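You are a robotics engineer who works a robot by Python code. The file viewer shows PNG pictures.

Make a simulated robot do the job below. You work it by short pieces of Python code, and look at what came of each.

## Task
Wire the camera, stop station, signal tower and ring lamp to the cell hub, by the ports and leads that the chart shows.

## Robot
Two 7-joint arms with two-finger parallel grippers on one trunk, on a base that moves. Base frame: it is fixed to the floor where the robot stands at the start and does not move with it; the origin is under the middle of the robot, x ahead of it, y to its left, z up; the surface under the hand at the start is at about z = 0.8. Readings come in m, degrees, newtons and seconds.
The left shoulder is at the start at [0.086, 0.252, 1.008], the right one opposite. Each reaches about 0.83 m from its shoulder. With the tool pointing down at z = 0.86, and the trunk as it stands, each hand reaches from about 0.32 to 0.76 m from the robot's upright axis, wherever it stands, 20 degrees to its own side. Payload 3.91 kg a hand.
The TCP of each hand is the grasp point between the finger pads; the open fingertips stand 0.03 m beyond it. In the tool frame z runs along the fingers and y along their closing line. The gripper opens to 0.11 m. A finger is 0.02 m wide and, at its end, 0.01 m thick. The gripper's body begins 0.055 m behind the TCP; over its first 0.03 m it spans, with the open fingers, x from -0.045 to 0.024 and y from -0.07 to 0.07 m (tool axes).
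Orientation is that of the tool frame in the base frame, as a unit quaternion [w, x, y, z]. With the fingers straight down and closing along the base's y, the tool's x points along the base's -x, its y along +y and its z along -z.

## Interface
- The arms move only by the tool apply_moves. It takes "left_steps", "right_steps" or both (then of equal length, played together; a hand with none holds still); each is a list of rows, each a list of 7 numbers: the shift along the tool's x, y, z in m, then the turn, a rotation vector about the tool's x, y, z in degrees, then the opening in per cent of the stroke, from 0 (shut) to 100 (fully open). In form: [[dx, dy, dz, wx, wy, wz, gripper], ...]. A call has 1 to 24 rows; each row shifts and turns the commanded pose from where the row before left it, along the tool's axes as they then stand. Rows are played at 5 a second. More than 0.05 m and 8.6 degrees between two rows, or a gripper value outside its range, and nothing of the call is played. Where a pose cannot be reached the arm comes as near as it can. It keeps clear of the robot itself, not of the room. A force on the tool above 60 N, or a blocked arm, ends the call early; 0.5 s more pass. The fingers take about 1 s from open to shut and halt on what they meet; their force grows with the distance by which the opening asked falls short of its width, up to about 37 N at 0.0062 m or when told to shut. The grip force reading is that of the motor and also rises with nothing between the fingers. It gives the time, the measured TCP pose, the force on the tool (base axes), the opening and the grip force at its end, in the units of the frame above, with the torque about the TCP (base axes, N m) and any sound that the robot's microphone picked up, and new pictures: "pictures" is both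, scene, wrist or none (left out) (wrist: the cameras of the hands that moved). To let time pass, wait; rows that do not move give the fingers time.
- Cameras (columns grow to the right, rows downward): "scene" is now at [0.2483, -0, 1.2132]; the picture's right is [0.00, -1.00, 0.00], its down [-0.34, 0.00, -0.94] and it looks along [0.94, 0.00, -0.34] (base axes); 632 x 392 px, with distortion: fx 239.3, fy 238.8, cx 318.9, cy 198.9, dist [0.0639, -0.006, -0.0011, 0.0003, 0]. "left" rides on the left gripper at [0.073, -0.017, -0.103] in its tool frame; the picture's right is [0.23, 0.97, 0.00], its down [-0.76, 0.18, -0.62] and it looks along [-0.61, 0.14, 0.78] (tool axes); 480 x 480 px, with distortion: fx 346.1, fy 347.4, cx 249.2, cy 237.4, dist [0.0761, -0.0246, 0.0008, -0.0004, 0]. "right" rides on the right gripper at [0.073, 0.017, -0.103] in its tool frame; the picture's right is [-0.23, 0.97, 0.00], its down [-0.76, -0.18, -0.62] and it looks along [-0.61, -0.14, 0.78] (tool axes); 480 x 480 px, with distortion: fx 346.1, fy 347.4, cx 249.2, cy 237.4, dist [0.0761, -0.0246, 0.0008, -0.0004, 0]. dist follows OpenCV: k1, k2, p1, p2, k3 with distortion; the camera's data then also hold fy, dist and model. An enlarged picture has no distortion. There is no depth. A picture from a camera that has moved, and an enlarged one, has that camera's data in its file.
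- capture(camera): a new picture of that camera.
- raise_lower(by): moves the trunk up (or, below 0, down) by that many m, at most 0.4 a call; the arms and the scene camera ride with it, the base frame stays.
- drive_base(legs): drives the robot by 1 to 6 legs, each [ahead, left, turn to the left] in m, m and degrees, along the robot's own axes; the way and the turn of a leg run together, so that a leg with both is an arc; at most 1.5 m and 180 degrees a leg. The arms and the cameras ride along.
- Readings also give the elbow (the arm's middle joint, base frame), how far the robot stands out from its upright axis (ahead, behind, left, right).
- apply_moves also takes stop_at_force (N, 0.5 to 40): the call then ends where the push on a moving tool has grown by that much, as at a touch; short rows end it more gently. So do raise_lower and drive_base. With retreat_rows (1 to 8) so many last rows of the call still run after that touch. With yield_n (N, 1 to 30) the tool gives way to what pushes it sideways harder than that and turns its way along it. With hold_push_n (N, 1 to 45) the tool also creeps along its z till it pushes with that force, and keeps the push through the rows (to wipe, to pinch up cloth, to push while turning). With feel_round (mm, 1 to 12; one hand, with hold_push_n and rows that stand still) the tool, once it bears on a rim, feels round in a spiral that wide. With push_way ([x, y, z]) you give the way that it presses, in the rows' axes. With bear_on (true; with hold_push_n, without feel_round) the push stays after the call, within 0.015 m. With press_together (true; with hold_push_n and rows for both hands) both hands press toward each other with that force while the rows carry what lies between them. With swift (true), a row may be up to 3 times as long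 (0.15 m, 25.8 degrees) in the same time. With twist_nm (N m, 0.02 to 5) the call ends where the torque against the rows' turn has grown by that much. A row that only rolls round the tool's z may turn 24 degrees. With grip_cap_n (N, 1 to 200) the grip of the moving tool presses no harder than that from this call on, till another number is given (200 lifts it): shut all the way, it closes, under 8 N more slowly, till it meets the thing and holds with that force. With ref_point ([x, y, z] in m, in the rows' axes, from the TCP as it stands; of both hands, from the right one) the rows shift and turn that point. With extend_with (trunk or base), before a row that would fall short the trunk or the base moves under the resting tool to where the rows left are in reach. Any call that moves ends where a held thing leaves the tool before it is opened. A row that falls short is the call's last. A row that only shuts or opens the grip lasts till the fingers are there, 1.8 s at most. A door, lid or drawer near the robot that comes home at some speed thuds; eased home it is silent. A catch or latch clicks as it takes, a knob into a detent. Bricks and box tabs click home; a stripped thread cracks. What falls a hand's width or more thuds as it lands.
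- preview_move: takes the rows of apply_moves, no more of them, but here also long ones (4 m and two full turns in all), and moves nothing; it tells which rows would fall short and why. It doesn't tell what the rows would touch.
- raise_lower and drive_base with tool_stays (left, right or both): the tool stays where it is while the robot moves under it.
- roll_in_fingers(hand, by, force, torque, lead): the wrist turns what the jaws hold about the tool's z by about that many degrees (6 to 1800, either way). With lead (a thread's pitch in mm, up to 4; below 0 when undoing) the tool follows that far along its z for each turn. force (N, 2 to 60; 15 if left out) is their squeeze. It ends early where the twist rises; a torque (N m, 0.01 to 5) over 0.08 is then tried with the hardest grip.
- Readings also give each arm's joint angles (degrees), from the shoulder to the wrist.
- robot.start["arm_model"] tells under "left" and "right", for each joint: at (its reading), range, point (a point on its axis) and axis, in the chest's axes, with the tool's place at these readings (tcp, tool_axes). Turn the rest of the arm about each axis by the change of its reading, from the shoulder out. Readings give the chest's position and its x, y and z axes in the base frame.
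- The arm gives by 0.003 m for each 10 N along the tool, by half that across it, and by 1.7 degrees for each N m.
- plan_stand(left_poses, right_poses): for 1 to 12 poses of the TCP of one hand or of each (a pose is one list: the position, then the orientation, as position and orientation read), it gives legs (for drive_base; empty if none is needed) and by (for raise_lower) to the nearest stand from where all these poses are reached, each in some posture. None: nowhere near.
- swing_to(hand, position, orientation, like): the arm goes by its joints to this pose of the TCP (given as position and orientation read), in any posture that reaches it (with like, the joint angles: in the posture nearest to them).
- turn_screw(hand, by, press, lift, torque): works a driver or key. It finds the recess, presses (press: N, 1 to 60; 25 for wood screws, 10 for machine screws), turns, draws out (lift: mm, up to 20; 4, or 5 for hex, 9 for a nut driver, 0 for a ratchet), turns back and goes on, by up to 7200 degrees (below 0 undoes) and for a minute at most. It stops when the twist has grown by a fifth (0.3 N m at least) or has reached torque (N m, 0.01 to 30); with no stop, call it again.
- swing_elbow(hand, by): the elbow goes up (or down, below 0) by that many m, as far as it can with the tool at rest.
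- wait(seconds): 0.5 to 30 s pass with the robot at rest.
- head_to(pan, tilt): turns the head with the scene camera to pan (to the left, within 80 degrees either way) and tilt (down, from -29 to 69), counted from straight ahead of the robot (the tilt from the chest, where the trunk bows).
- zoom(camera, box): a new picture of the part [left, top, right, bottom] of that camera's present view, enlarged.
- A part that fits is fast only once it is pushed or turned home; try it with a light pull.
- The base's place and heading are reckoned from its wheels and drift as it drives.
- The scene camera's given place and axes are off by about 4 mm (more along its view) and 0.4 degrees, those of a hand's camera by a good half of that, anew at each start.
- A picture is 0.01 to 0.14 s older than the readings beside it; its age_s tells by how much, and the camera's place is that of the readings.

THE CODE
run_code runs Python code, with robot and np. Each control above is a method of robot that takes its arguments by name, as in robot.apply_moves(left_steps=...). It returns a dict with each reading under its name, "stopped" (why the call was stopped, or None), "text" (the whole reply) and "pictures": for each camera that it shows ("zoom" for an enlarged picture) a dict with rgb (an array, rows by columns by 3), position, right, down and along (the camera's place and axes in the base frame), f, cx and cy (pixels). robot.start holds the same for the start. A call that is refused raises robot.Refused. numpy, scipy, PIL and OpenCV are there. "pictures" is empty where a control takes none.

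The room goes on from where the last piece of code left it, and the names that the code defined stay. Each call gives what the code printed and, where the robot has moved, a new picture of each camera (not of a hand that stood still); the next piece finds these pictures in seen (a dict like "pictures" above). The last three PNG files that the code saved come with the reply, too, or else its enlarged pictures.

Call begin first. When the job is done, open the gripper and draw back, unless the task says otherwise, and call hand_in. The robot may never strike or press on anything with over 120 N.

Request:
begin()

```text
The code runs in /workdir/runs/start0.
time: 0.0
left_position: [0.3538, 0.0877, 1.1063]
left_orientation: [0.001, -0.001, 1.0, 0.0]
left_force: [-0.2, -0.1, -0.1]
left_wrist_torque: [0.01, 0.01, 0.0]
left_width: 0.1101
left_gripper_force: 0.0
left_joint angles: [149.3, 23.2, -62.4, 107.5, 125.6, -115.2, 98.3]
left_elbow: [0.3698, 0.3625, 1.1497]
right_position: [0.4482, -0.2895, 1.1692]
right_orientation: [0.001, 0.001, 1.0, 0.0]
right_force: [-0.1, -0.3, 0.6]
right_wrist_torque: [-0.02, 0.01, -0.01]
right_width: 0.1098
right_gripper_force: 0.0
right_joint angles: [16.3, 142.2, 47.0, 86.8, 139.2, -104.0, 34.0]
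right_elbow: [0.1949, -0.4385, 1.2654]
trunk travel left (down, up): [-0.267, 0.247]
robot x, y, heading: [0.001, 0.0025, 0.1]
stands out: [0.5, 0.32, 0.429, 0.52]
chest position: [0.0702, -0.0006, 1.0197]
chest axes: [[0.816, 0.0, -0.578], [0.0, 1.0, 0.0], [0.578, 0.0, 0.816]]
head pan, tilt: [0.0, 20.1]
at 0 s; pictures: scene, right, left
```

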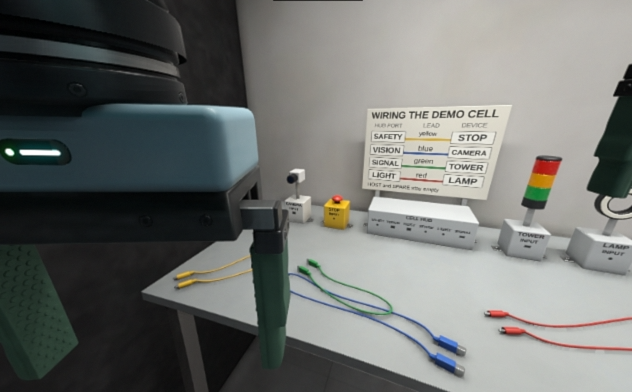

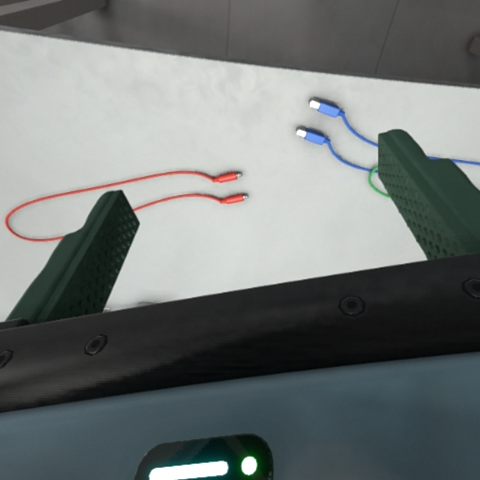

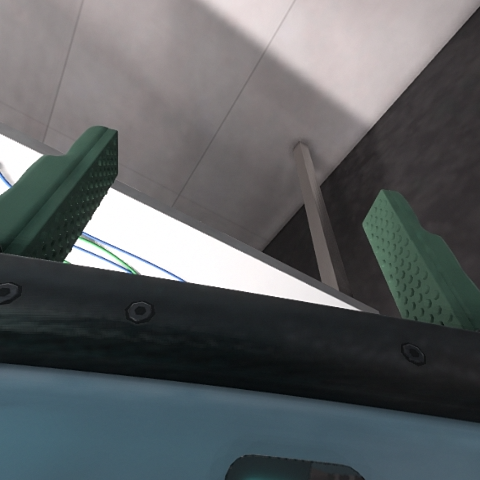

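```python
import numpy as np, cv2
from PIL import Image
print(robot.start.keys())
print(robot.start['arm_model'])
for k,v in robot.start['pictures'].items():
    print(k,{a:b for a,b in v.items() if a!='rgb'})
r=robot.zoom(camera='scene',box=[350,95,530,207])
Image.fromarray(r['pictures']['zoom']['rgb']).save('a.png')
print(r['pictures']['zoom']['rgb'].shape, {a:b for a,b in r['pictures']['zoom'].items() if a!='rgb'})
r=robot.zoom(camera='scene',box=[360,185,490,265])
Image.fromarray(r['pictures']['zoom']['rgb']).save('b.png')
r=robot.zoom(camera='scene',box=[260,160,380,240])
Image.fromarray(r['pictures']['zoom']['rgb']).save('c.png')
```

```text
dict_keys(['stopped', 'text', 'time', 'left_position', 'left_orientation', 'left_force', 'left_wrist_torque', 'left_width', 'left_gripper_force', 'left_joint angles', 'left_elbow', 'right_position', 'right_orientation', 'right_force', 'right_wrist_torque', 'right_width', 'right_gripper_force', 'right_joint angles', 'right_elbow', 'trunk travel left (down, up)', 'robot x, y, heading', 'stands out', 'chest position', 'chest axes', 'head pan, tilt', 'pictures', 'arm_model'])
{'left': {'at': [149.32, 23.2, -62.36, 107.54, 125.64, -115.16, 98.34], 'range': [[-66.0, 170.0], [-23.0, 147.0], [-147.0, 147.0], [2.0, 144.0], [-164.0, 164.0], [-115.0, 115.0], [-172.0, 172.0]], 'point': [[0.02, 0.182, 0.0], [0.02, 0.252, 0.0], [0.0668, 0.2913, 0.0789], [0.1695, 0.3587, 0.2792], [0.1463, 0.2746, 0.3335], [0.0728, 0.0876, 0.3907], [0.1045, 0.0875, 0.3458]], 'axis': [[0.0, -1.0, 0.0], [-0.86, 0.0, 0.5103], [-0.469, -0.3939, -0.7905], [0.8551, -0.4264, -0.2949], [0.352, 0.8951, -0.2737], [-0.8076, 0.1426, -0.5723], [-0.578, 0.0018, 0.8161]], 'slides': [False, False, False, False, False, False, False], 'tcp': [0.1826, 0.0873, 0.2357], 'tool_axes':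 [[-0.8161, -0.0025, -0.578], [-0.001, 1.0, -0.0029], [0.578, -0.0018, -0.8161]]}, 'right': {'at': [16.27, 142.22, 47.02, 86.8, 139.19, -104.0, 34.03], 'range': [[-66.0, 170.0], [-23.0, 147.0], [-147.0, 147.0], [2.0, 144.0], [-164.0, 164.0], [-115.0, 115.0], [-172.0, 172.0]], 'point': [[0.02, -0.182, 0.0], [0.02, -0.252, 0.0], [-0.0021, -0.3132, 0.0758], [-0.0378, -0.4385, 0.2711], [0.0054, -0.4045, 0.358], [0.1131, -0.291, 0.4964], [0.1449, -0.291, 0.4515]], 'axis': [[0.0, -1.0, 0.0], [-0.96, 0.0, -0.2801], [-0.2214, -0.6126, 0.7587], [-0.8193, 0.5388, 0.196], [0.5157, 0.5431, 0.6627], [0.4563, -0.8287, 0.3241], [0.5788, -0.0002, -0.8155]], 'slides': [False, False, False, False, False, False, False], 'tcp': [0.2231, -0.291, 0.3415], 'tool_axes': [[-0.8155, 0.0, -0.5788], [0.0001, 1.0, -0.0002], [0.5788, -0.0002, -0.8155]]}}
scene {'position': array([ 0.2483, -0.    ,  1.2132]), 'right': array([ 0., -1.,  0.]), 'down': array([-0.3429,  0.    , -0.9394]), 'along': array([ 0.9394,  0.    , -0.3429]), 'f': 239.3, 'cx': 318.9, 'cy': 198.9, 'fy': 238.8, 'dist': array([ 0.0639, -0.006 , -0.0011,  0.0003,  0.    ]), 'model': 'radial', 'age_s': 0.034}
right {'position': array([ 0.3771, -0.2725,  1.2737]), 'right': array([0.2273, 0.9738, 0.0014]), 'down': array([ 0.7609, -0.1786,  0.6238]), 'along': array([ 0.6078, -0.1407, -0.7815]), 'f': 346.1, 'cx': 249.2, 'cy': 237.4, 'fy': 347.4, 'dist': array([ 0.0761, -0.0246,  0.0008, -0.0004,  0.    ]), 'model': 'radial', 'age_s': 0.032}
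left {'position': array([0.2817, 0.0701, 1.2077]), 'right': array([-0.2298,  0.9733, -0.0016]), 'down': array([0.7613, 0.1807, 0.6227]), 'along': array([ 0.6064,  0.1418, -0.7823]), 'f': 346.1, 'cx': 249.2, 'cy': 237.4, 'fy': 347.4, 'dist': array([ 0.0761, -0.0246,  0.0008, -0.0004,  0.    ]), 'model': 'radial', 'age_s': 0.041}
(389, 632, 3) {'position': array([ 0.2483, -0.    ,  1.2132]), 'right': array([ 0., -1.,  0.]), 'down': array([-0.3429,  0.    , -0.9394]), 'along': array([ 0.9394,  0.    , -0.3429]), 'f': 840.8, 'cx': -93.5, 'cy': 360.7, 'age_s': 0.034}
at 0 s; pictures: a.png, b.png, c.png
```

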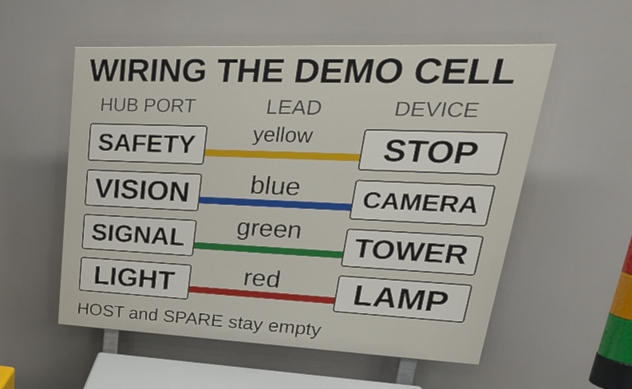

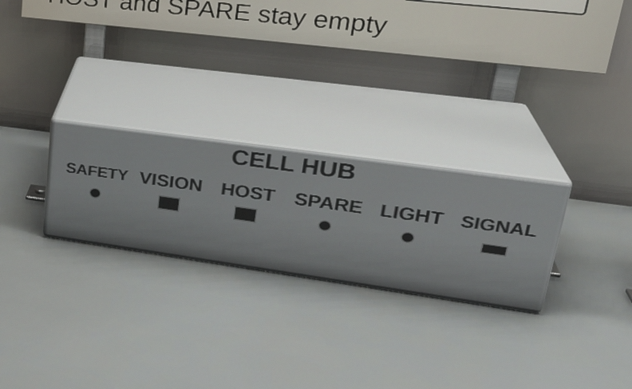

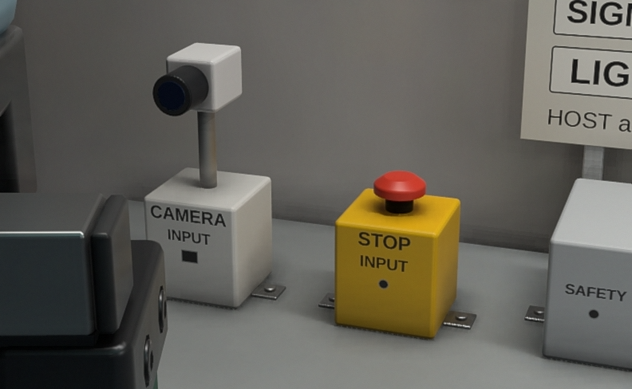

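```python
from scipy.spatial.transform import Rotation as Rot
np.set_printoptions(precision=4,suppress=True,linewidth=160)
def ray(p,u,v):
    fx=p['f'];fy=p.get('fy',fx)
    if 'dist' in p and p['dist'] is not None:
        K=np.array([[fx,0,p['cx']],[0,fy,p['cy']],[0,0,1.]])
        x,y=cv2.undistortPointsIter(np.array([[[u,v]]],float),K,np.array(p['dist'],float),None,None,(3,100,1e-9))[0,0]
    else:
        x=(u-p['cx'])/fx;y=(v-p['cy'])/fy
    d=x*np.array(p['right'])+y*np.array(p['down'])+np.array(p['along'])
    return np.array(p['position'],float),d/np.linalg.norm(d)
def onz(p,u,v,z):
    o,d=ray(p,u,v);return o+d*(z-o[2])/d[2]
def onplane(p,u,v,pt,n):
    o,d=ray(p,u,v);return o+d*np.dot(pt-o,n)/np.dot(d,n)
def proj(p,X):
    X=np.atleast_2d(X)-np.array(p['position'])
    c=np.stack([X@np.array(p['right']),X@np.array(p['down']),X@np.array(p['along'])],1)
    fx=p['f'];fy=p.get('fy',fx)
    K=np.array([[fx,0,p['cx']],[0,fy,p['cy']],[0,0,1.]])
    d=np.array(p['dist'],float) if 'dist' in p else np.zeros(5)
    return cv2.projectPoints(c,np.zeros(3),np.zeros(3),K,d)[0][:,0]
def tri(obs):
    A=np.zeros((3,3));b=np.zeros(3);L=[]
    for p,u,v in obs:
        o,d=ray(p,u,v);M=np.eye(3)-np.outer(d,d);A+=M;b+=M@o;L.append((o,M))
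    X=np.linalg.solve(A,b)
    return X,[round(float(np.linalg.norm(M@(X-o))),4) for o,M in L]
def q2R(q): return Rot.from_quat([q[1],q[2],q[3],q[0]]).as_matrix()
def R2q(R):
    x,y,z,w=Rot.from_matrix(R).as_quat();return [float(w),float(x),float(y),float(z)]
def save(p,name): Image.fromarray(p['rgb'] if isinstance(p,dict) else p).save(name)
s0=robot.start['pictures']['scene'];r0=robot.start['pictures']['right']
for n,(u,v) in dict(corner=(142,291),edge=(430,385),hubL=(368,232),hubR=(473,250),stopL=(324,226),stopR=(343,229),tower=(499,255),towerR=(540,261),lamp=(582,267),y1=(176,277),y2=(176,286),g1=(308,261),g2=(298,267),b1=(465,352),b2=(463,373),r1=(485,313),r2=(500,329),back=(505,228),back2=(320,205)).items():
    print(n,onz(s0,u,v,0.8))
print(tri([(s0,465,352),(r0,297,131)]),tri([(s0,463,373),(r0,309,103)]),tri([(s0,485,313),(r0,249,197)]),tri([(s0,500,329),(r0,242,174)]))
r=robot.head_to(pan=-35,tilt=25)
print(r['text'])
```

```text
corner [0.7325 0.4251 0.8   ]
edge [ 0.5183 -0.1758  0.8   ]
hubL [ 1.0281 -0.1787  0.8   ]
hubR [ 0.9134 -0.4806  0.8   ]
stopL [ 1.0762 -0.0196  0.8   ]
stopR [ 1.0513 -0.0901  0.8   ]
tower [ 0.8876 -0.5396  0.8   ]
towerR [ 0.8604 -0.6309  0.8   ]
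lamp [ 0.8361 -0.7161  0.8   ]
y1 [0.7818 0.3742 0.8   ]
y2 [0.7473 0.3549 0.8   ]
g1 [0.8477 0.032  0.8   ]
g2 [0.8191 0.0589 0.8   ]
b1 [ 0.5748 -0.2626  0.8   ]
b2 [ 0.5383 -0.2381  0.8   ]
r1 [ 0.6646 -0.3558  0.8   ]
r2 [ 0.6256 -0.3587  0.8   ]
back [ 1.0662 -0.6835  0.8   ]
back2 [ 1.2964 -0.0052  0.8   ]
(array([ 0.566 , -0.2518,  0.8158]), [0.0034, 0.0034]) (array([ 0.5353, -0.2315,  0.8098]), [0.0037, 0.0037]) (array([ 0.6486, -0.3379,  0.8205]), [0.0038, 0.0038]) (array([ 0.6079, -0.3383,  0.8231]), [0.003, 0.003])
time: 1.0
left_position: [0.3538, 0.0877, 1.1063]
left_orientation: [0.001, -0.001, 1.0, 0.0]
left_force: [-0.6, 0.5, -0.7]
left_wrist_torque: [0.0, -0.01, -0.02]
left_width: 0.1101
left_gripper_force: 0.1
left_joint angles: [149.3, 23.2, -62.4, 107.5, 125.6, -115.2, 98.3]
left_elbow: [0.3698, 0.3625, 1.1497]
right_position: [0.4482, -0.2895, 1.1692]
right_orientation: [0.001, 0.001, 1.0, 0.0]
right_force: [-0.1, 0.5, -0.4]
right_wrist_torque: [0.02, 0.01, -0.02]
right_width: 0.1098
right_gripper_force: 0.1
right_joint angles: [16.3, 142.2, 47.0, 86.8, 139.2, -104.0, 34.0]
right_elbow: [0.1978, -0.4373, 1.2619]
trunk travel left (down, up): [-0.267, 0.247]
robot x, y, heading: [0.001, 0.0025, 0.1]
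stands out: [0.5, 0.32, 0.429, 0.52]
chest position: [0.0702, -0.0006, 1.0197]
chest axes: [[0.816, 0.0, -0.578], [0.0, 1.0, 0.0], [0.578, 0.0, 0.816]]
head pan, tilt: [-3.2, 20.5]
cut short: leg 1
at 1 s; pictures: scene
```

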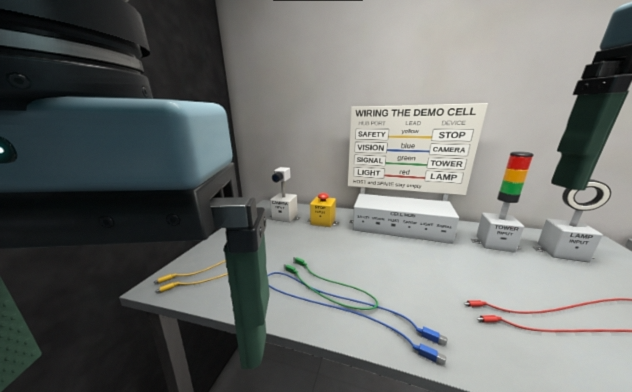

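```python
S={}
def upd(r):
    for k,v in r.items():
        if k not in('pictures','text'): S[k]=v
    return r
upd(r)
def pose(h): return np.array(S[h+'_position'],float),q2R(S[h+'_orientation'])
G={'left':100,'right':100}
def mkrows(p0,R0,p1,R1,g,step=0.04,ang=7.5,nmin=1):
    rv=Rot.from_matrix(R0.T@R1).as_rotvec()
    n=max(nmin,int(np.ceil(np.linalg.norm(p1-p0)/step)),int(np.ceil(np.degrees(np.linalg.norm(rv))/ang)))
    rows=[];R=R0.copy()
    for i in range(n):
        d=R.T@((p1-p0)/n)
        rows.append([float(x) for x in list(d)+list(np.degrees(rv/n))+[g]])
        R=R@Rot.from_rotvec(rv/n).as_matrix()
    return rows
def brief(h):
    print(h,'p',np.array(S[h+'_position']),'q',np.array(S[h+'_orientation']),'F',S[h+'_force'],'T',S[h+'_wrist_torque'],'w',S[h+'_width'],'gf',S[h+'_gripper_force'],'stopped',S['stopped'])
BASEKEYS=('time','left_','right_','trunk travel','robot x','stands out','chest','head pan','at ')
def extra(r):
    for l in r['text'].split('\n'):
        if not l.startswith(BASEKEYS): print('  !!',l)
def goto(h,p1=None,R1=None,g=None,step=0.04,ang=7.5,quiet=False,**kw):
    p0,R0=pose(h)
    p1=p0 if p1 is None else np.array(p1,float)
    R1=R0 if R1 is None else R1
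    if g is not None: G[h]=g
    rows=mkrows(p0,R0,p1,R1,G[h],step,ang)
    for i in range(0,len(rows),24):
        r=upd(robot.apply_moves(**{h+'_steps':rows[i:i+24]},**kw));extra(r)
        if r['stopped']: break
    if not quiet: brief(h)
    return r
def RT(yaw,tilt=0,roll=0):
    # yaw: heading of tool 'forward' (-x tool); tilt: fingers lean forward
    R0=np.array([[-1,0,0],[0,1,0],[0,0,-1.]])
    return Rot.from_euler('z',yaw,degrees=True).as_matrix()@Rot.from_euler('x',roll,degrees=True).as_matrix()@Rot.from_euler('y',-tilt,degrees=True).as_matrix()@R0
print(RT(0,30))
goto('left',[0.42,0.33,1.12],RT(0))
goto('right',[0.36,-0.42,1.12],RT(0))
r=upd(robot.head_to(pan=-20,tilt=30));print(r['text'])
```

```text
[[-0.866  0.     0.5  ]
 [ 0.     1.     0.   ]
 [-0.5    0.    -0.866]]
  !! left hand out of reach, approached as far as the arm can: row 6 (row 6: joint 1, 6 at its end (1 is at the shoulder); short by 0.005 m and 0.0 degrees)
  !! left joints allow a turn about the tool's z of: [230.0, -110.0]
left p [0.413  0.2928 1.1147] q [ 0.    -0.001  1.    -0.001] F [0.6, -0.3, -0.6] T [0.0, 0.02, -0.02] w 0.1101 gf 0.0 stopped None
  !! right joints allow a turn about the tool's z of: [160.0, -200.0]
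right p [ 0.3609 -0.4212  1.1193] q [0.001 0.    1.    0.001] F [0.1, 0.2, -0.1] T [-0.03, -0.03, -0.02] w 0.1098 gf 0.1 stopped None
time: 5.3
left_position: [0.4098, 0.2927, 1.1162]
left_orientation: [0.001, -0.001, 1.0, 0.0]
left_force: [-0.3, 0.6, 0.2]
left_wrist_torque: [-0.03, -0.02, 0.04]
left_width: 0.1101
left_gripper_force: 0.0
left_joint angles: [169.3, 54.7, -91.6, 103.9, 125.3, -115.6, 57.3]
left_elbow: [0.2441, 0.5088, 1.1581]
right_position: [0.3611, -0.4208, 1.1198]
right_orientation: [0.0, 0.001, 1.0, 0.0]
right_force: [-0.4, 0.2, -0.7]
right_wrist_torque: [0.01, -0.01, -0.01]
right_width: 0.1098
right_gripper_force: 0.1
right_joint angles: [40.6, 121.5, 26.0, 103.8, 130.3, -108.5, 26.6]
right_elbow: [0.094, -0.5267, 1.1943]
trunk travel left (down, up): [-0.267, 0.247]
robot x, y, heading: [0.001, 0.0025, 0.1]
stands out: [0.462, 0.32, 0.575, 0.608]
chest position: [0.0707, 0.0, 1.0184]
chest axes: [[0.8156, 0.0, -0.5787], [0.0, 1.0, 0.0], [0.5787, 0.0, 0.8156]]
head pan, tilt: [-20.1, 29.9]
at 5 s; pictures: scene, right, left
```

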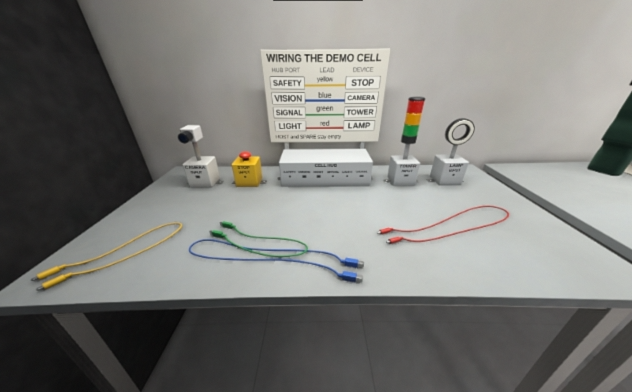

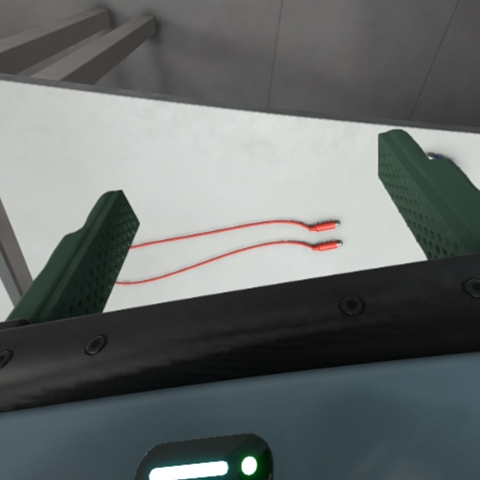

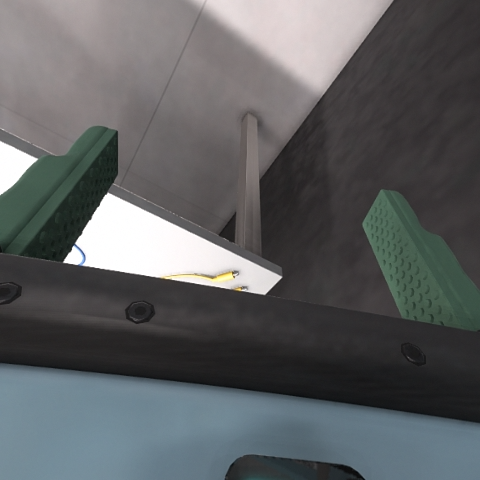

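```python
s1=seen['scene'];r1=seen['right'];l1=seen['left']
def zm(cam,box,name=None):
    p=robot.zoom(camera=cam,box=[int(round(b)) for b in box])['pictures']['zoom']
    if name: save(p,name)
    return p
za=zm('scene',[180,210,380,300],'a.png')
zb=zm('scene',[380,90,490,195],'b.png')
zc=zm('right',[285,195,365,275],'c.png')
```

```text
at 5 s; pictures: a.png, b.png, c.png
```

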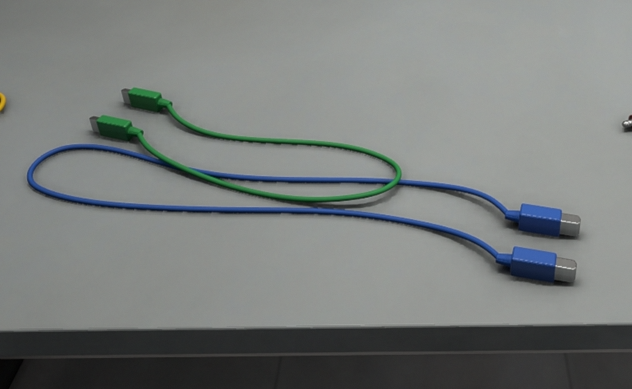

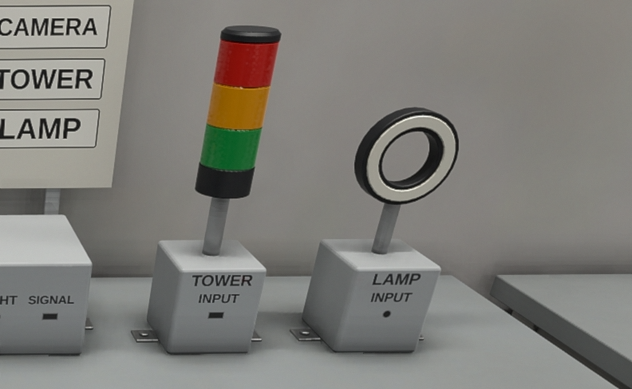

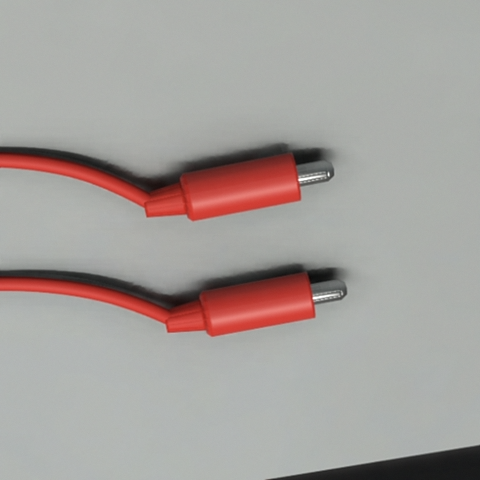

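```python
print(tri([(r0,249,197),(zc,348,290)]),tri([(r0,242,174),(zc,334,171)]))
print(tri([(s1,378,232),(zc,348,290)]),tri([(s1,387,242),(zc,334,171)]))
yaw=-20
def UV(X,yaw=-20.):
    c,s=np.cos(np.radians(yaw)),np.sin(np.radians(yaw));X=np.array(X)
    return np.array([c*X[0]+s*X[1],-s*X[0]+c*X[1],X[2]])
for n,(u,v) in dict(e1=(0,307),e2=(320,296),e3=(630,298),hubL=(280,186),hubR=(371,186),stopL=(235,187),stopR=(257,187),camL=(190,187),camR=(212,187),towL=(394,186),towR=(416,186),lampL=(439,186),lampR=(462,186),y1=(32,279),y2=(38,290),g1=(219,223),g2=(209,233),b1=(364,264),b2=(362,279),r1=(378,232),r2=(387,242)).items():
    print(n,UV(onz(s1,u,v,0.8)))
r=upd(robot.head_to(pan=-20,tilt=69))
```

```text
(array([ 0.6653, -0.3391,  0.7987]), [0.0007, 0.0007]) (array([ 0.622 , -0.3402,  0.8018]), [0.0, 0.0])
(array([ 0.6491, -0.3414,  0.8163]), [0.0, 0.0]) (array([ 0.611 , -0.3422,  0.8144]), [0.0008, 0.0008])
e1 [0.5403 0.6163 0.8   ]
e2 [0.5476 0.0503 0.8   ]
e3 [ 0.5579 -0.5181  0.8   ]
hubL [1.0201 0.1941 0.8   ]
hubR [ 1.0195 -0.1383  0.8   ]
stopL [1.0114 0.3542 0.8   ]
stopR [1.0118 0.2758 0.8   ]
camL [1.0104 0.5115 0.8   ]
camR [1.011  0.4352 0.8   ]
towL [ 1.019  -0.2212  0.8   ]
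towR [ 1.0183 -0.2996  0.8   ]
lampL [ 1.0176 -0.3803  0.8   ]
lampR [ 1.0167 -0.4597  0.8   ]
y1 [0.6024 0.6266 0.8   ]
y2 [0.5748 0.5891 0.8   ]
g1 [0.7898 0.3317 0.8   ]
g2 [0.745  0.3413 0.8   ]
b1 [ 0.6316 -0.0489  0.8   ]
b2 [ 0.5892 -0.0376  0.8   ]
r1 [ 0.7477 -0.1053  0.8   ]
r2 [ 0.7072 -0.119   0.8   ]
at 7 s; pictures: scene
```

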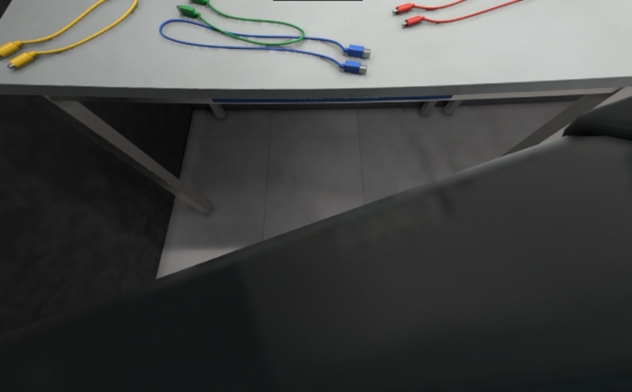

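```python
s2=seen['scene']
for n,(u,v) in dict(wall1=(160,275),wall2=(193,110),leg=(208,210),backleg=(222,117),backlegR=(427,113)).items():
    print(n,UV(onz(s2,u,v,0.0)))
print(UV(onz(s2,45,98,0.75)),UV(onz(s2,600,95,0.75)))
AM=robot.start['arm_model']
from scipy.optimize import least_squares
def fk_chest(h,q,full=False):
    m=AM[h];R=np.eye(3);t=np.zeros(3);pts=[]
    for i in range(7):
        a=np.array(m['axis'][i]);a=a/np.linalg.norm(a);p=np.array(m['point'][i])
        pts.append(R@p+t)
        Ri=Rot.from_rotvec(a*np.radians(q[i]-m['at'][i])).as_matrix()
        t=t+R@(p-Ri@p);R=R@Ri
    out=R@np.array(m['tcp'])+t,R@np.array(m['tool_axes']).T
    return out+(np.array(pts),) if full else out
def chest(): return np.array(S['chest position']),np.array(S['chest axes']).T
def fk(h,q,ch=None):
    c,C=ch or chest();p,R,pts=fk_chest(h,q,True);return c+C@p,C@R,c+pts@C.T
for h in('left','right'):
    p,R,pts=fk(h,S[h+'_joint angles']);print(p,S[h+'_position'],R,pts[3],S[h+'_elbow'])
def ik(h,p,R,q0,ch=None,wc=0.002):
    rg=np.array(AM[h]['range']);mid=rg.mean(1);half=(rg[:,1]-rg[:,0])/2
    def f(q):
        pp,RR,_=fk(h,q,ch)
        return np.r_[(pp-p),0.3*Rot.from_matrix(R.T@RR).as_rotvec(),wc*((q-mid)/half)**3]
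    s=least_squares(f,np.clip(q0,rg[:,0]+1,rg[:,1]-1),bounds=(rg[:,0],rg[:,1]),x_scale=50,max_nfev=40)
    e=np.linalg.norm(s.fun[:6]);mg=np.min(np.minimum(s.x-rg[:,0],rg[:,1]-s.x))
    return s.x,e,mg
def iks(h,p,R,ch=None,n=10):
    rg=np.array(AM[h]['range']);rs=np.random.RandomState(0);out=[]
    for i in range(n):
        q,e,mg=ik(h,np.array(p),R,rg[:,0]+(rg[:,1]-rg[:,0])*rs.uniform(.15,.85,7),ch)
        if e<0.002 and not any(np.abs(q-o[0]).max()<15 for o in out): out.append((q,e,mg,fk(h,q,ch)[2][3]))
    return sorted(out,key=lambda o:-o[2])
import time
t=time.time()
for h,p,R in [('right',[0.68,-0.2,0.86],RT(0,30)),('right',[0.43,-0.1,0.83],RT(90,30)),('left',[0.68,0.2,0.86],RT(0,30)),('left',[0.35,0.0,0.83],RT(-90,30)),('left',[0.45,0.3,1.0],RT(0,30))]:
    print(h,p)
    for o in iks(h,p,R): print('   ',o[0].round(0),round(o[2]),o[3].round(2))
print(time.time()-t)
```

```text
wall1 [0.282  0.7591 0.    ]
wall2 [1.2022 0.7852 0.    ]
leg [0.5864 0.6041 0.    ]
backleg [1.1561 0.6138 0.    ]
backlegR [ 1.1815 -0.5772  0.    ]
[0.5649 0.5846 0.75  ] [ 0.5701 -0.494   0.75  ]
[0.4106 0.2931 1.1155] [0.4098, 0.2928, 1.1162] [[-1.0001 -0.0029  0.0007]
 [-0.0029  1.     -0.0016]
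 [-0.0007 -0.0016 -1.0001]] [0.2437 0.5063 1.1567] [0.2441, 0.5088, 1.1581]
[ 0.3621 -0.4213  1.1195] [0.3611, -0.4208, 1.1198] [[-1.0001 -0.0012 -0.0001]
 [-0.0011  1.     -0.0004]
 [ 0.0001 -0.0004 -1.0001]] [ 0.097  -0.5288  1.1936] [0.094, -0.5267, 1.1943]
right [0.68, -0.2, 0.86]
    [ 128.   36.  -90.   88. -113.   73. -124.] 42 [ 0.37 -0.42  1.02]
    [ 117.   35.  -74.   88. -121.   82. -129.] 33 [ 0.37 -0.42  0.97]
    [112.  34. -67.  88.  55. -85.  49.] 30 [ 0.37 -0.41  0.95]
    [  92.   18.  -31.   88.   28. -103.   30.] 12 [ 0.37 -0.34  0.85]
    [ -39.  146.   69.   88. -102.   61. -120.] 1 [ 0.37 -0.42  1.08]
    [ 87. -23.  17.  88. 152. 103. 164.] 0 [ 0.35 -0.13  0.84]
right [0.43, -0.1, 0.83]
    [103.  47. -66. 125.  89. -75. -16.] 19 [ 0.32 -0.47  0.92]
    [ 85.  37. -45. 125.  82. -92. -17.] 19 [ 0.31 -0.44  0.84]
    [-30. 136.  58. 125. 109. -40. -22.] 11 [ 0.33 -0.47  1.1 ]
    [-27. 137.  55. 125. -69.  38. 156.] 10 [ 0.33 -0.46  1.11]
    [113.  49. -78. 125. -87.  68. 164.] 8 [ 0.32 -0.48  0.96]
left [0.68, 0.2, 0.86]
    [ 128.   36.  -90.   88. -113.   73. -124.] 42 [0.37 0.42 1.02]
    [112.  34. -68.  88.  56. -85.  49.] 30 [0.37 0.41 0.95]
    [  92.   18.  -31.   88.   29. -103.   30.] 12 [0.37 0.34 0.85]
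    [ -39.  146.   69.   88. -102.   61. -120.] 1 [0.37 0.42 1.08]
    [ 87. -23.  17.  88. 152. 103. 164.] 0 [0.35 0.13 0.84]
left [0.35, 0.0, 0.83]
    [109.  30. -77. 134.  77. -74.  11.] 10 [0.38 0.4  0.93]
    [ 92.  25. -61. 134.  72. -90.   7.] 10 [0.36 0.37 0.85]
left [0.45, 0.3, 1.0]
    [ 19. 118.  40. 132.  98. -70.  60.] 12 [0.16 0.54 1.17]
    [135.  69. -66. 132.  88. -98.  61.] 12 [0.23 0.55 1.04]
    [  16.  116.   43.  132.  -83.   72. -120.] 12 [0.16 0.54 1.16]
    [ 135.   69.  -67.  132.  -92.   98. -118.] 12 [0.23 0.55 1.04]
5.0949811935424805
at 7 s; pictures: none, as the robot has not moved
```

```python
upd(robot.head_to(pan=0,tilt=35))
r=upd(robot.drive_base(legs=[[0,0,-20.1],[0.27,0.05,0]]));print(r['text'])
```

```text
time: 11.6
left_position: [0.757, 0.0823, 1.1158]
left_orientation: [-0.001, 0.178, 0.984, -0.001]
left_force: [-0.6, -0.2, 0.2]
left_wrist_torque: [-0.01, -0.01, -0.01]
left_width: 0.1101
left_gripper_force: 0.1
left_joint angles: [169.2, 54.6, -91.6, 103.8, 125.3, -115.6, 57.2]
left_elbow: [0.6745, 0.3393, 1.1547]
right_position: [0.4593, -0.5692, 1.12]
right_orientation: [0.0, 0.179, 0.984, 0.0]
right_force: [0.0, 0.0, 0.0]
right_wrist_torque: [-0.03, -0.04, 0.0]
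right_width: 0.1098
right_gripper_force: 0.2
right_joint angles: [40.7, 121.5, 25.9, 103.7, 130.2, -108.5, 26.5]
right_elbow: [0.1738, -0.578, 1.193]
trunk travel left (down, up): [-0.266, 0.248]
robot x, y, heading: [0.2684, -0.0448, -20.5]
stands out: [0.462, 0.32, 0.574, 0.608]
chest position: [0.3362, -0.0706, 1.0183]
chest axes: [[0.7628, -0.2879, -0.5789], [0.3531, 0.9356, -0.0001], [0.5417, -0.2044, 0.8154]]
head pan, tilt: [0.0, 35.0]
at 12 s; pictures: scene, right, left
```

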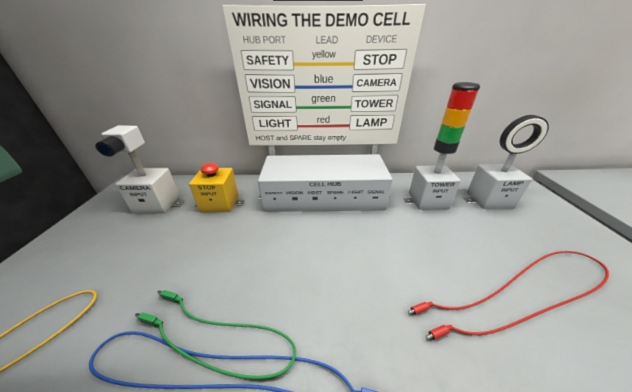

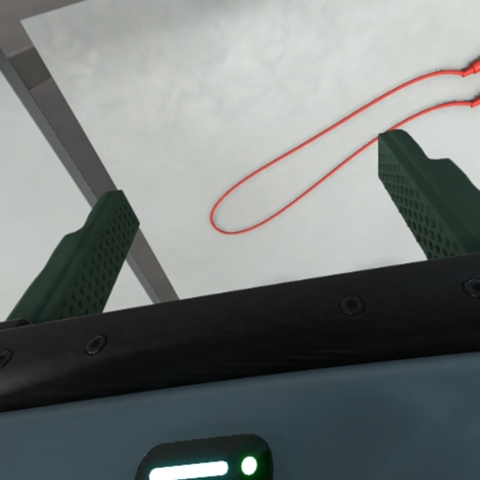

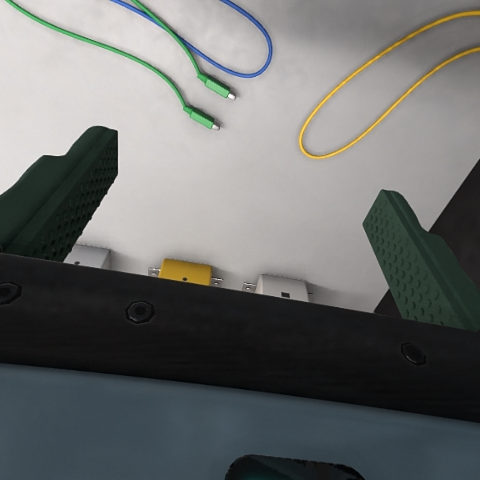

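```python
YAW=-20.3
def XY(u,v,z):
    c,s=np.cos(np.radians(YAW)),np.sin(np.radians(YAW));return np.array([c*u-s*v,s*u+c*v,z])
def UV(X):
    c,s=np.cos(np.radians(YAW)),np.sin(np.radians(YAW));X=np.array(X)
    return np.array([c*X[0]+s*X[1],-s*X[0]+c*X[1],X[2]])
def RW(yaw=0,tilt=0,roll=0): return RT(YAW+yaw,tilt,roll)
def swing(h,p,R,like=None):
    kw={} if like is None else dict(like=[float(x) for x in like])
    r=upd(robot.swing_to(hand=h,position=[float(x) for x in p],orientation=R2q(R),**kw));extra(r);brief(h);print(S[h+'_joint angles'],UV(S[h+'_elbow']))
    return r
s3=seen['scene'];l3=seen['left']
for h,p in(('right',XY(0.78,-0.27,1.0)),('left',XY(0.78,0.37,1.0))):
    for o in iks(h,p,RW(0,30)): print('   ',o[0].round(0),round(o[2]),UV(o[3]).round(2))
    try: swing(h,p,RW(0,30),[125,50,-67,115,75,-90,55])
    except robot.Refused as e: print(e)
```

```text
[   5.  119.   48.  120.  -85.   70. -127.] 24 [ 0.46 -0.48  1.15]
    [ 135.   66.  -71.  120.  -97.   94. -128.] 21 [ 0.51 -0.49  1.04]
    [ 123.   63.  -57.  120.   80. -100.   51.] 15 [ 0.53 -0.49  1.02]
right p [ 0.6385 -0.5233  0.9979] q [ 0.253  0.172  0.951 -0.046] F [0.0, 0.7, -1.7] T [-0.07, -0.05, -0.03] w 0.1098 gf 0.0 stopped None
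[127.6, 64.2, -63.0, 120.0, 80.9, -97.2, 52.2] [ 0.5208 -0.4921  1.0256]
    [   7.  119.   47.  121.  -85.   70. -127.] 23 [0.46 0.58 1.15]
    [ 135.   67.  -71.  121.  -97.   94. -127.] 21 [0.51 0.6  1.04]
    [133.  66. -69. 121.  83. -95.  53.] 20 [0.52 0.6  1.04]
left p [0.8605 0.0767 1.0004] q [ 0.253  0.171  0.951 -0.043] F [0.6, 1.1, 0.0] T [0.01, -0.02, 0.0] w 0.1101 gf 0.0 stopped None
[131.4, 65.2, -63.7, 119.6, 83.0, -98.6, 51.8] [0.523  0.5902 1.0235]
at 18 s; pictures: scene, right, left
```

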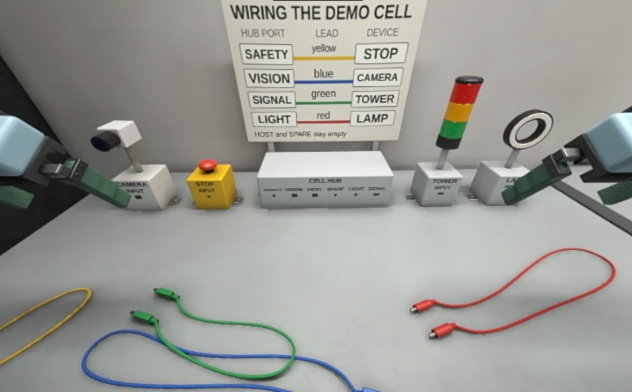

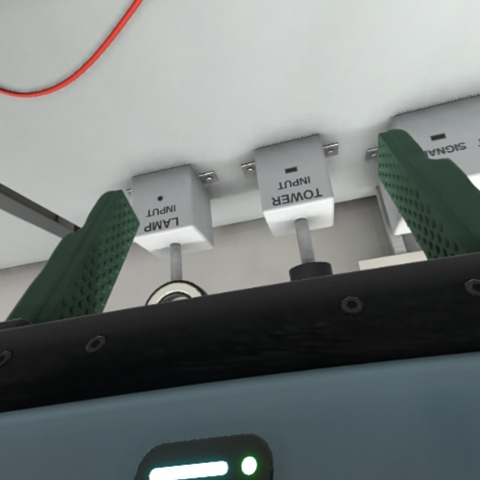

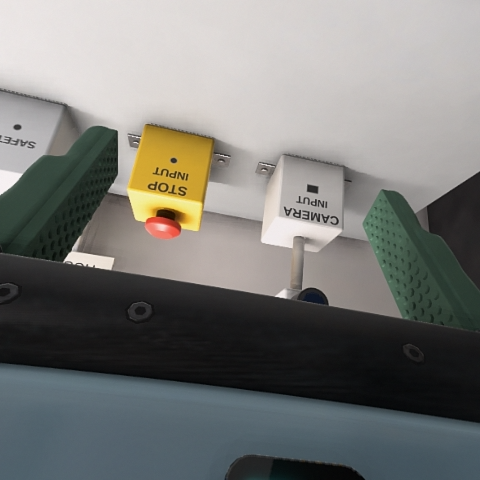

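```python
s4=seen['scene'];r4=seen['right'];l4=seen['left']
P={}
P['lamp']=tri([(s3,506,195),(r4,160,198)])[0]
P['tower']=tri([(s4,441,194),(r4,291,169)])[0]
P['signal']=tri([(s4,376,194),(r4,437,136)])[0]
P['stop']=tri([(s4,209,196),(l4,174,160)])[0]
P['camera']=tri([(s4,138,197),(l4,313,188)])[0]
P['safety']=tri([(s4,274,195),(l4,17,127)])[0]
for k in P: print(k,UV(P[k]))
for k,f in(('vision',.2),('host',.4),('spare',.6),('light',.8)): P[k]=P['safety']*(1-f)+P['signal']*f
def cap(cam): return robot.capture(camera=cam)['pictures'][cam]
def zat(cam,X,half=30,name=None,base=None):
    b=base or cap(cam);u,v=proj(b,X)[0];H,W=b['rgb'].shape[:2]
    hw=half*W/H
    u=min(max(u,hw),W-hw);v=min(max(v,half),H-half)
    return zm(cam,[u-hw,v-half,u+hw,v+half],name)
def blob(z,X,rad=0.009,dbg=False):
    g=cv2.GaussianBlur(z['rgb'].astype(np.float32).max(2),(0,0),1.0)
    c=proj(z,X)[0];d=np.linalg.norm(X-z['position']);rp=rad*z['f']/d
    yy,xx=np.mgrid[:g.shape[0],:g.shape[1]];m=(xx-c[0])**2+(yy-c[1])**2<(1.3*rp)**2
    if m.sum()<50: return None
    hi=np.percentile(g[m],75);lo=np.percentile(g[m],3)
    n,lab,st,cen=cv2.connectedComponentsWithStats((g<(hi*0.55+lo*0.45)).astype(np.uint8))
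    best=None
    for i in range(1,n):
        a=st[i,4]*(d/z['f'])**2*1e6
        if 8<a<260 and st[i,4]>0.5*st[i,2]*st[i,3]:
            e=np.linalg.norm(cen[i]-c)
            if e<rp and(best is None or e<best[0]): best=(e,cen[i],a)
    return best and (best[1],best[2])
OBS=[]
def look(cam,names,half=36):
    b=cap(cam);ims=[]
    for k in names:
        u,v=proj(b,P[k])[0];H,W=b['rgb'].shape[:2]
        if not(10<u<W-10 and 10<v<H-10): continue
        z=zat(cam,P[k],half,base=b);res=blob(z,P[k])
        im=z['rgb'].copy()
        if res:
            OBS.append(dict(k=k,cam=cam,z={a:b_ for a,b_ in z.items() if a!='rgb'},uv=res[0],pose=pose(cam) if cam!='scene' else None))
            cv2.drawMarker(im,tuple(int(round(x)) for x in res[0]),(255,0,0),0,20,1)
        cv2.putText(im,f'{len(OBS)-1 if res else "-"} {k}',(5,40),0,1.3,(0,0,255),3)
        ims.append(cv2.resize(im,(240,240),interpolation=cv2.INTER_AREA))
    return ims
def sheet(ims,name,cols=5):
    h,w=ims[0].shape[:2];rows=(len(ims)+cols-1)//cols
    out=np.zeros((rows*h,cols*w,3),np.uint8)
    for i,im in enumerate(ims): out[i//cols*h:(i//cols+1)*h,i%cols*w:(i%cols+1)*w]=im
    save(out,name)
ims=look('right',['lamp','tower','signal'])
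goto('right',XY(0.90,-0.33,0.90),RW(0,30));ims+=look('right',['lamp','tower','signal'])
goto('right',XY(0.92,-0.17,0.88),RW(0,30));ims+=look('right',['tower','signal','light'])
goto('right',XY(0.92,-0.07,0.88),RW(0,30));ims+=look('right',['signal','light','spare'])
sheet(ims,'a.png')
```

```text
lamp [ 0.9966 -0.401   0.8544]
tower [ 0.999  -0.2489  0.8493]
signal [ 1.0072 -0.0965  0.844 ]
stop [1.005  0.3124 0.8414]
camera [0.9984 0.4716 0.8439]
safety [1.0077 0.1556 0.8414]
  !! right joints allow a turn about the tool's z of: [140.0, -210.0]
right p [ 0.7275 -0.6217  0.8981] q [ 0.253  0.171  0.951 -0.045] F [-0.3, 1.2, -0.1] T [0.0, -0.02, 0.01] w 0.1098 gf 0.1 stopped None
  !! right joints allow a turn about the tool's z of: [180.0, -230.0]
right p [ 0.8034 -0.4782  0.8812] q [ 0.253  0.168  0.952 -0.045] F [0.5, 0.2, 0.0] T [0.01, 0.0, -0.01] w 0.1098 gf 0.1 stopped None
  !! right joints allow a turn about the tool's z of: [160.0, -240.0]
right p [ 0.8381 -0.3844  0.8781] q [ 0.257  0.171  0.95  -0.046] F [-0.4, -0.7, -0.2] T [-0.01, -0.01, 0.0] w 0.1098 gf 0.0 stopped None
at 22 s; pictures: scene, right, a.png
```

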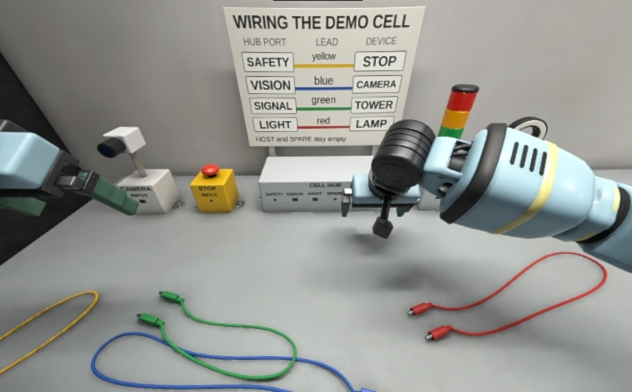

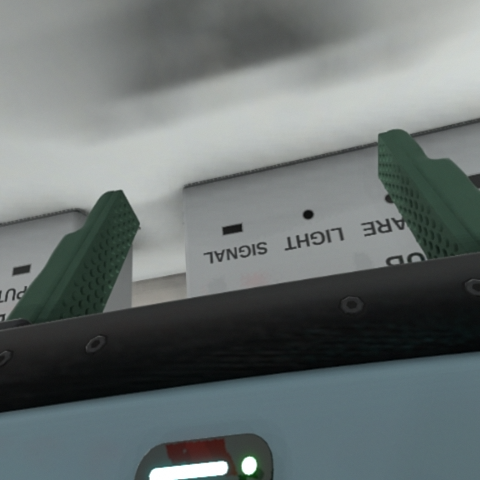

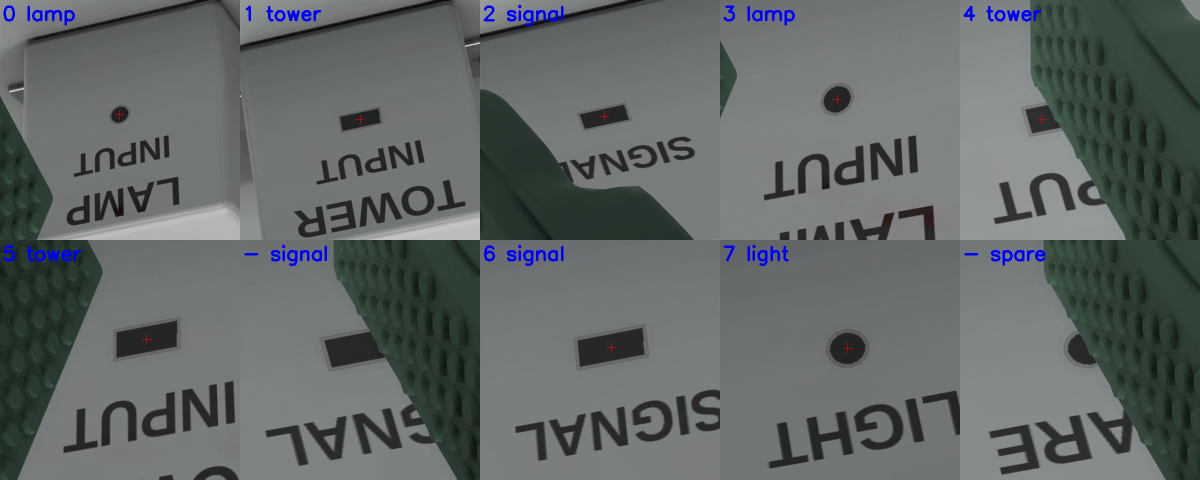

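```python
OBS[4]['bad']=True
def extra(r):
    for l in r['text'].split('\n'):
        if not l.startswith(BASEKEYS) and 'joints allow a turn' not in l: print('  !!',l)
ims=[]
for (u,v,z),o,names in [((0.93,-0.06,0.92),(0,10,0),['signal','light']),
                        ((0.90,0.0,0.90),(-25,30,0),['signal','light','spare']),
                        ((0.90,-0.15,0.90),(40,30,0),['signal','light','spare']),
                        ((0.85,-0.17,0.90),(5,40,0),['signal','light','tower']),
                        ((0.92,-0.30,0.90),(35,25,0),['signal','tower']),
                        ((0.91,-0.26,0.88),(-15,30,0),['tower','lamp']),
                        ((0.89,-0.33,0.90),(-30,30,0),['lamp']),
                        ((0.92,-0.42,0.90),(25,25,0),['lamp','tower'])]:
    goto('right',XY(u,v,z),RW(*o));ims+=look('right',names)
sheet(ims,'a.png')
```

```text
right p [ 0.8524 -0.3781  0.9208] q [ 0.083  0.174  0.981 -0.016] F [-0.3, -0.8, -0.9] T [0.03, 0.0, 0.01] w 0.1098 gf 0.0 stopped None
right p [ 0.845  -0.313   0.8997] q [ 0.243  0.375  0.889 -0.1  ] F [0.7, -0.5, 0.0] T [0.02, 0.03, -0.01] w 0.1098 gf 0.1 stopped None
right p [ 0.7925 -0.4539  0.9012] q [ 0.257 -0.168  0.951  0.044] F [0.0, -0.4, -0.6] T [-0.02, -0.02, 0.01] w 0.1098 gf 0.1 stopped None
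right p [ 0.7383 -0.454   0.8998] q [ 0.336  0.124  0.933 -0.042] F [-1.1, -0.6, 0.3] T [-0.01, -0.01, 0.0] w 0.1098 gf 0.1 stopped None
right p [ 0.7579 -0.599   0.8994] q [ 0.216 -0.125  0.968  0.029] F [0.2, 0.0, 0.0] T [0.01, 0.01, -0.02] w 0.1098 gf 0.0 stopped None
right p [ 0.763  -0.5602  0.8809] q [ 0.248  0.294  0.919 -0.084] F [-0.2, 0.8, -1.1] T [-0.01, 0.02, 0.0] w 0.1098 gf 0.1 stopped None
right p [ 0.7228 -0.6217  0.901 ] q [ 0.232  0.41   0.875 -0.108] F [1.1, -0.1, 0.4] T [-0.01, 0.0, 0.0] w 0.1098 gf 0.0 stopped None
right p [ 0.7153 -0.7111  0.896 ] q [ 0.216 -0.039  0.976  0.009] F [0.6, -0.6, 0.7] T [-0.01, 0.02, -0.01] w 0.1098 gf 0.0 stopped None
at 34 s; pictures: scene, right, a.png
```

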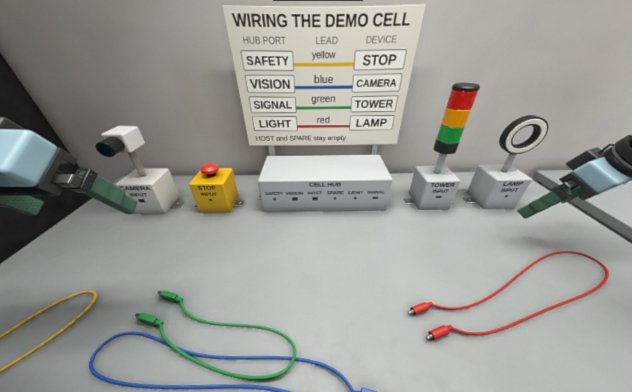

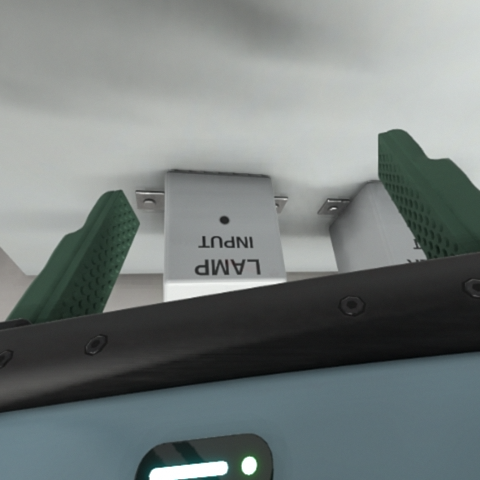

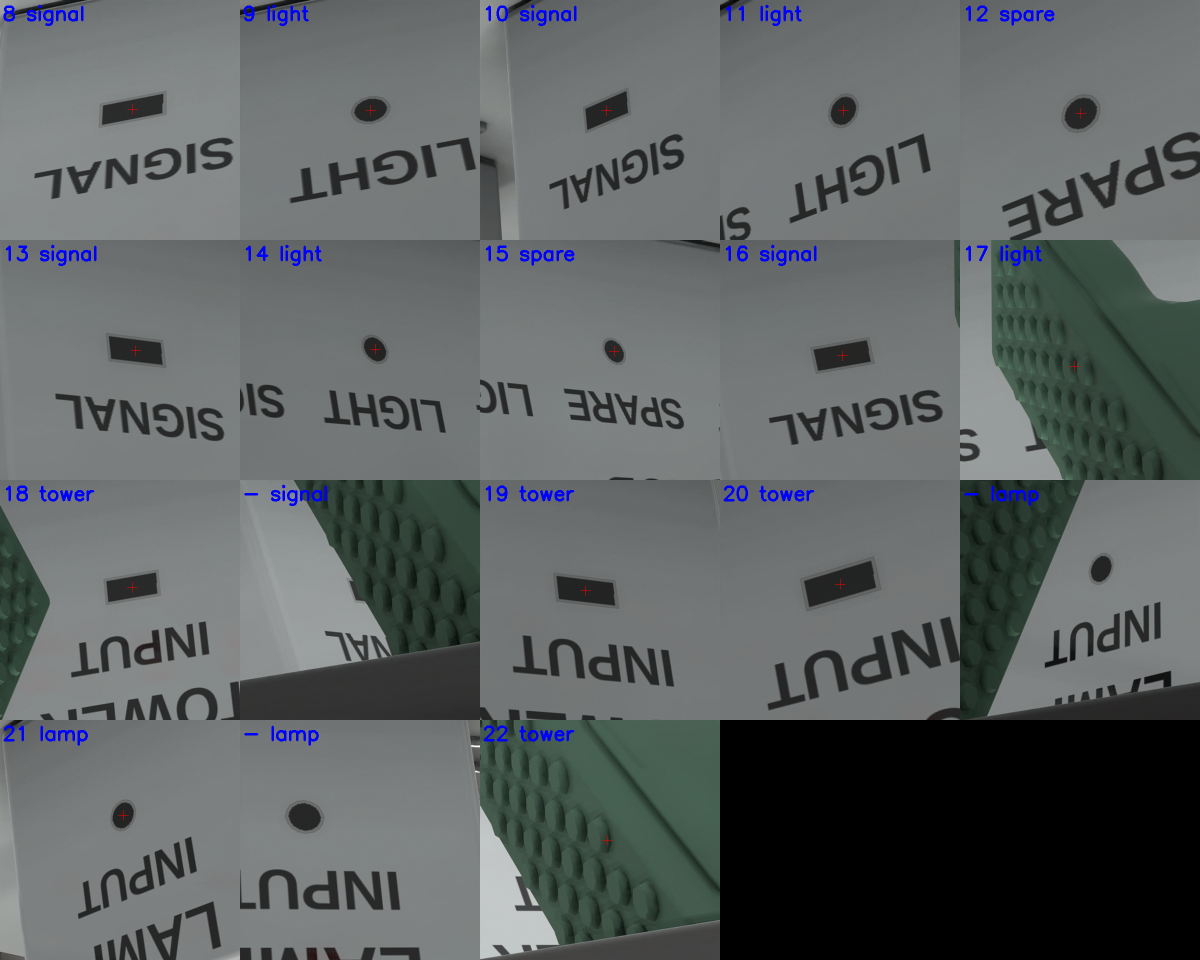

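```python
OBS[17]['bad']=True;OBS[22]['bad']=True
P['lamp']=tri([(o['z'],*o['uv']) for o in OBS if o['k']=='lamp'])[0]
ims=look('right',['lamp'])
CAL={'left':np.zeros(6),'right':np.zeros(6),'scene':np.zeros(6)}
def corr(z,c):
    M=np.stack([z['right'],z['down'],z['along']],1);U,_,Vt=np.linalg.svd(M);M=U@Vt
    M2=M@Rot.from_rotvec(c[3:]).as_matrix()
    o=dict(z);o['position']=np.array(z['position'])+M@c[:3];o['right'],o['down'],o['along']=M2.T;return o
def bundle(cams,obs=None,show=True):
    obs=[o for o in (obs or OBS) if not o.get('bad') and o['cam'] in cams]
    ks=sorted({o['k'] for o in obs if sum(1 for p in obs if p['k']==o['k'])>1});obs=[o for o in obs if o['k'] in ks]
    x0=np.r_[np.zeros(6*len(cams)),np.concatenate([P[k] for k in ks])]
    def f(x):
        out=[]
        for o in obs:
            i=cams.index(o['cam']);z=corr(o['z'],x[6*i:6*i+6]);j=6*len(cams)+3*ks.index(o['k']);X=x[j:j+3]
            out+=list((proj(z,X)[0]-o['uv'])/z['f']*np.linalg.norm(X-z['position'])/0.0005)
        for i in range(len(cams)): out+=list(x[6*i:6*i+3]/0.003)+list(x[6*i+3:6*i+6]/np.radians(0.3))
        return np.array(out)
    s=least_squares(f,x0,x_scale=0.001)
    sd=np.sqrt(np.diag(np.linalg.inv(s.jac.T@s.jac)))
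    for i,c in enumerate(cams):
        CAL[c]=s.x[6*i:6*i+6];print(c,CAL[c][:3]*1000,np.degrees(CAL[c][3:]),'sd',sd[6*i:6*i+3]*1000)
    for j,k in enumerate(ks):
        P[k]=s.x[6*len(cams)+3*j:][:3];print(k,UV(P[k]))
    if show: print((s.fun[:2*len(obs)].reshape(-1,2)*0.5).round(2).T)
bundle(['right'])
```

```text
right [-1.7384 -1.7389 -3.6428] [ 0.1876 -0.085  -0.0439] sd [0.7578 1.456  0.9031]
lamp [ 1.0105 -0.4107  0.8382]
light [ 1.0048 -0.0451  0.8391]
signal [ 1.0052 -0.0956  0.8395]
spare [1.0042 0.005  0.8389]
tower [ 1.0059 -0.2502  0.8402]
[[ 0.21 -0.08 -0.56 -0.65 -0.28 -0.21 -0.08 -0.16 -0.29 -0.    0.21 -0.11 -0.14  0.06 -0.04  1.05  0.55  0.04 -0.11  0.47  0.13]
 [-0.16  0.05 -0.   -0.62  0.48  0.31 -0.    0.02 -0.16  0.16 -0.2  -0.27  0.37  0.32  0.29 -0.79 -0.48 -0.33  0.25  0.61  0.13]]
at 34 s; pictures: 076_zoom.png
```

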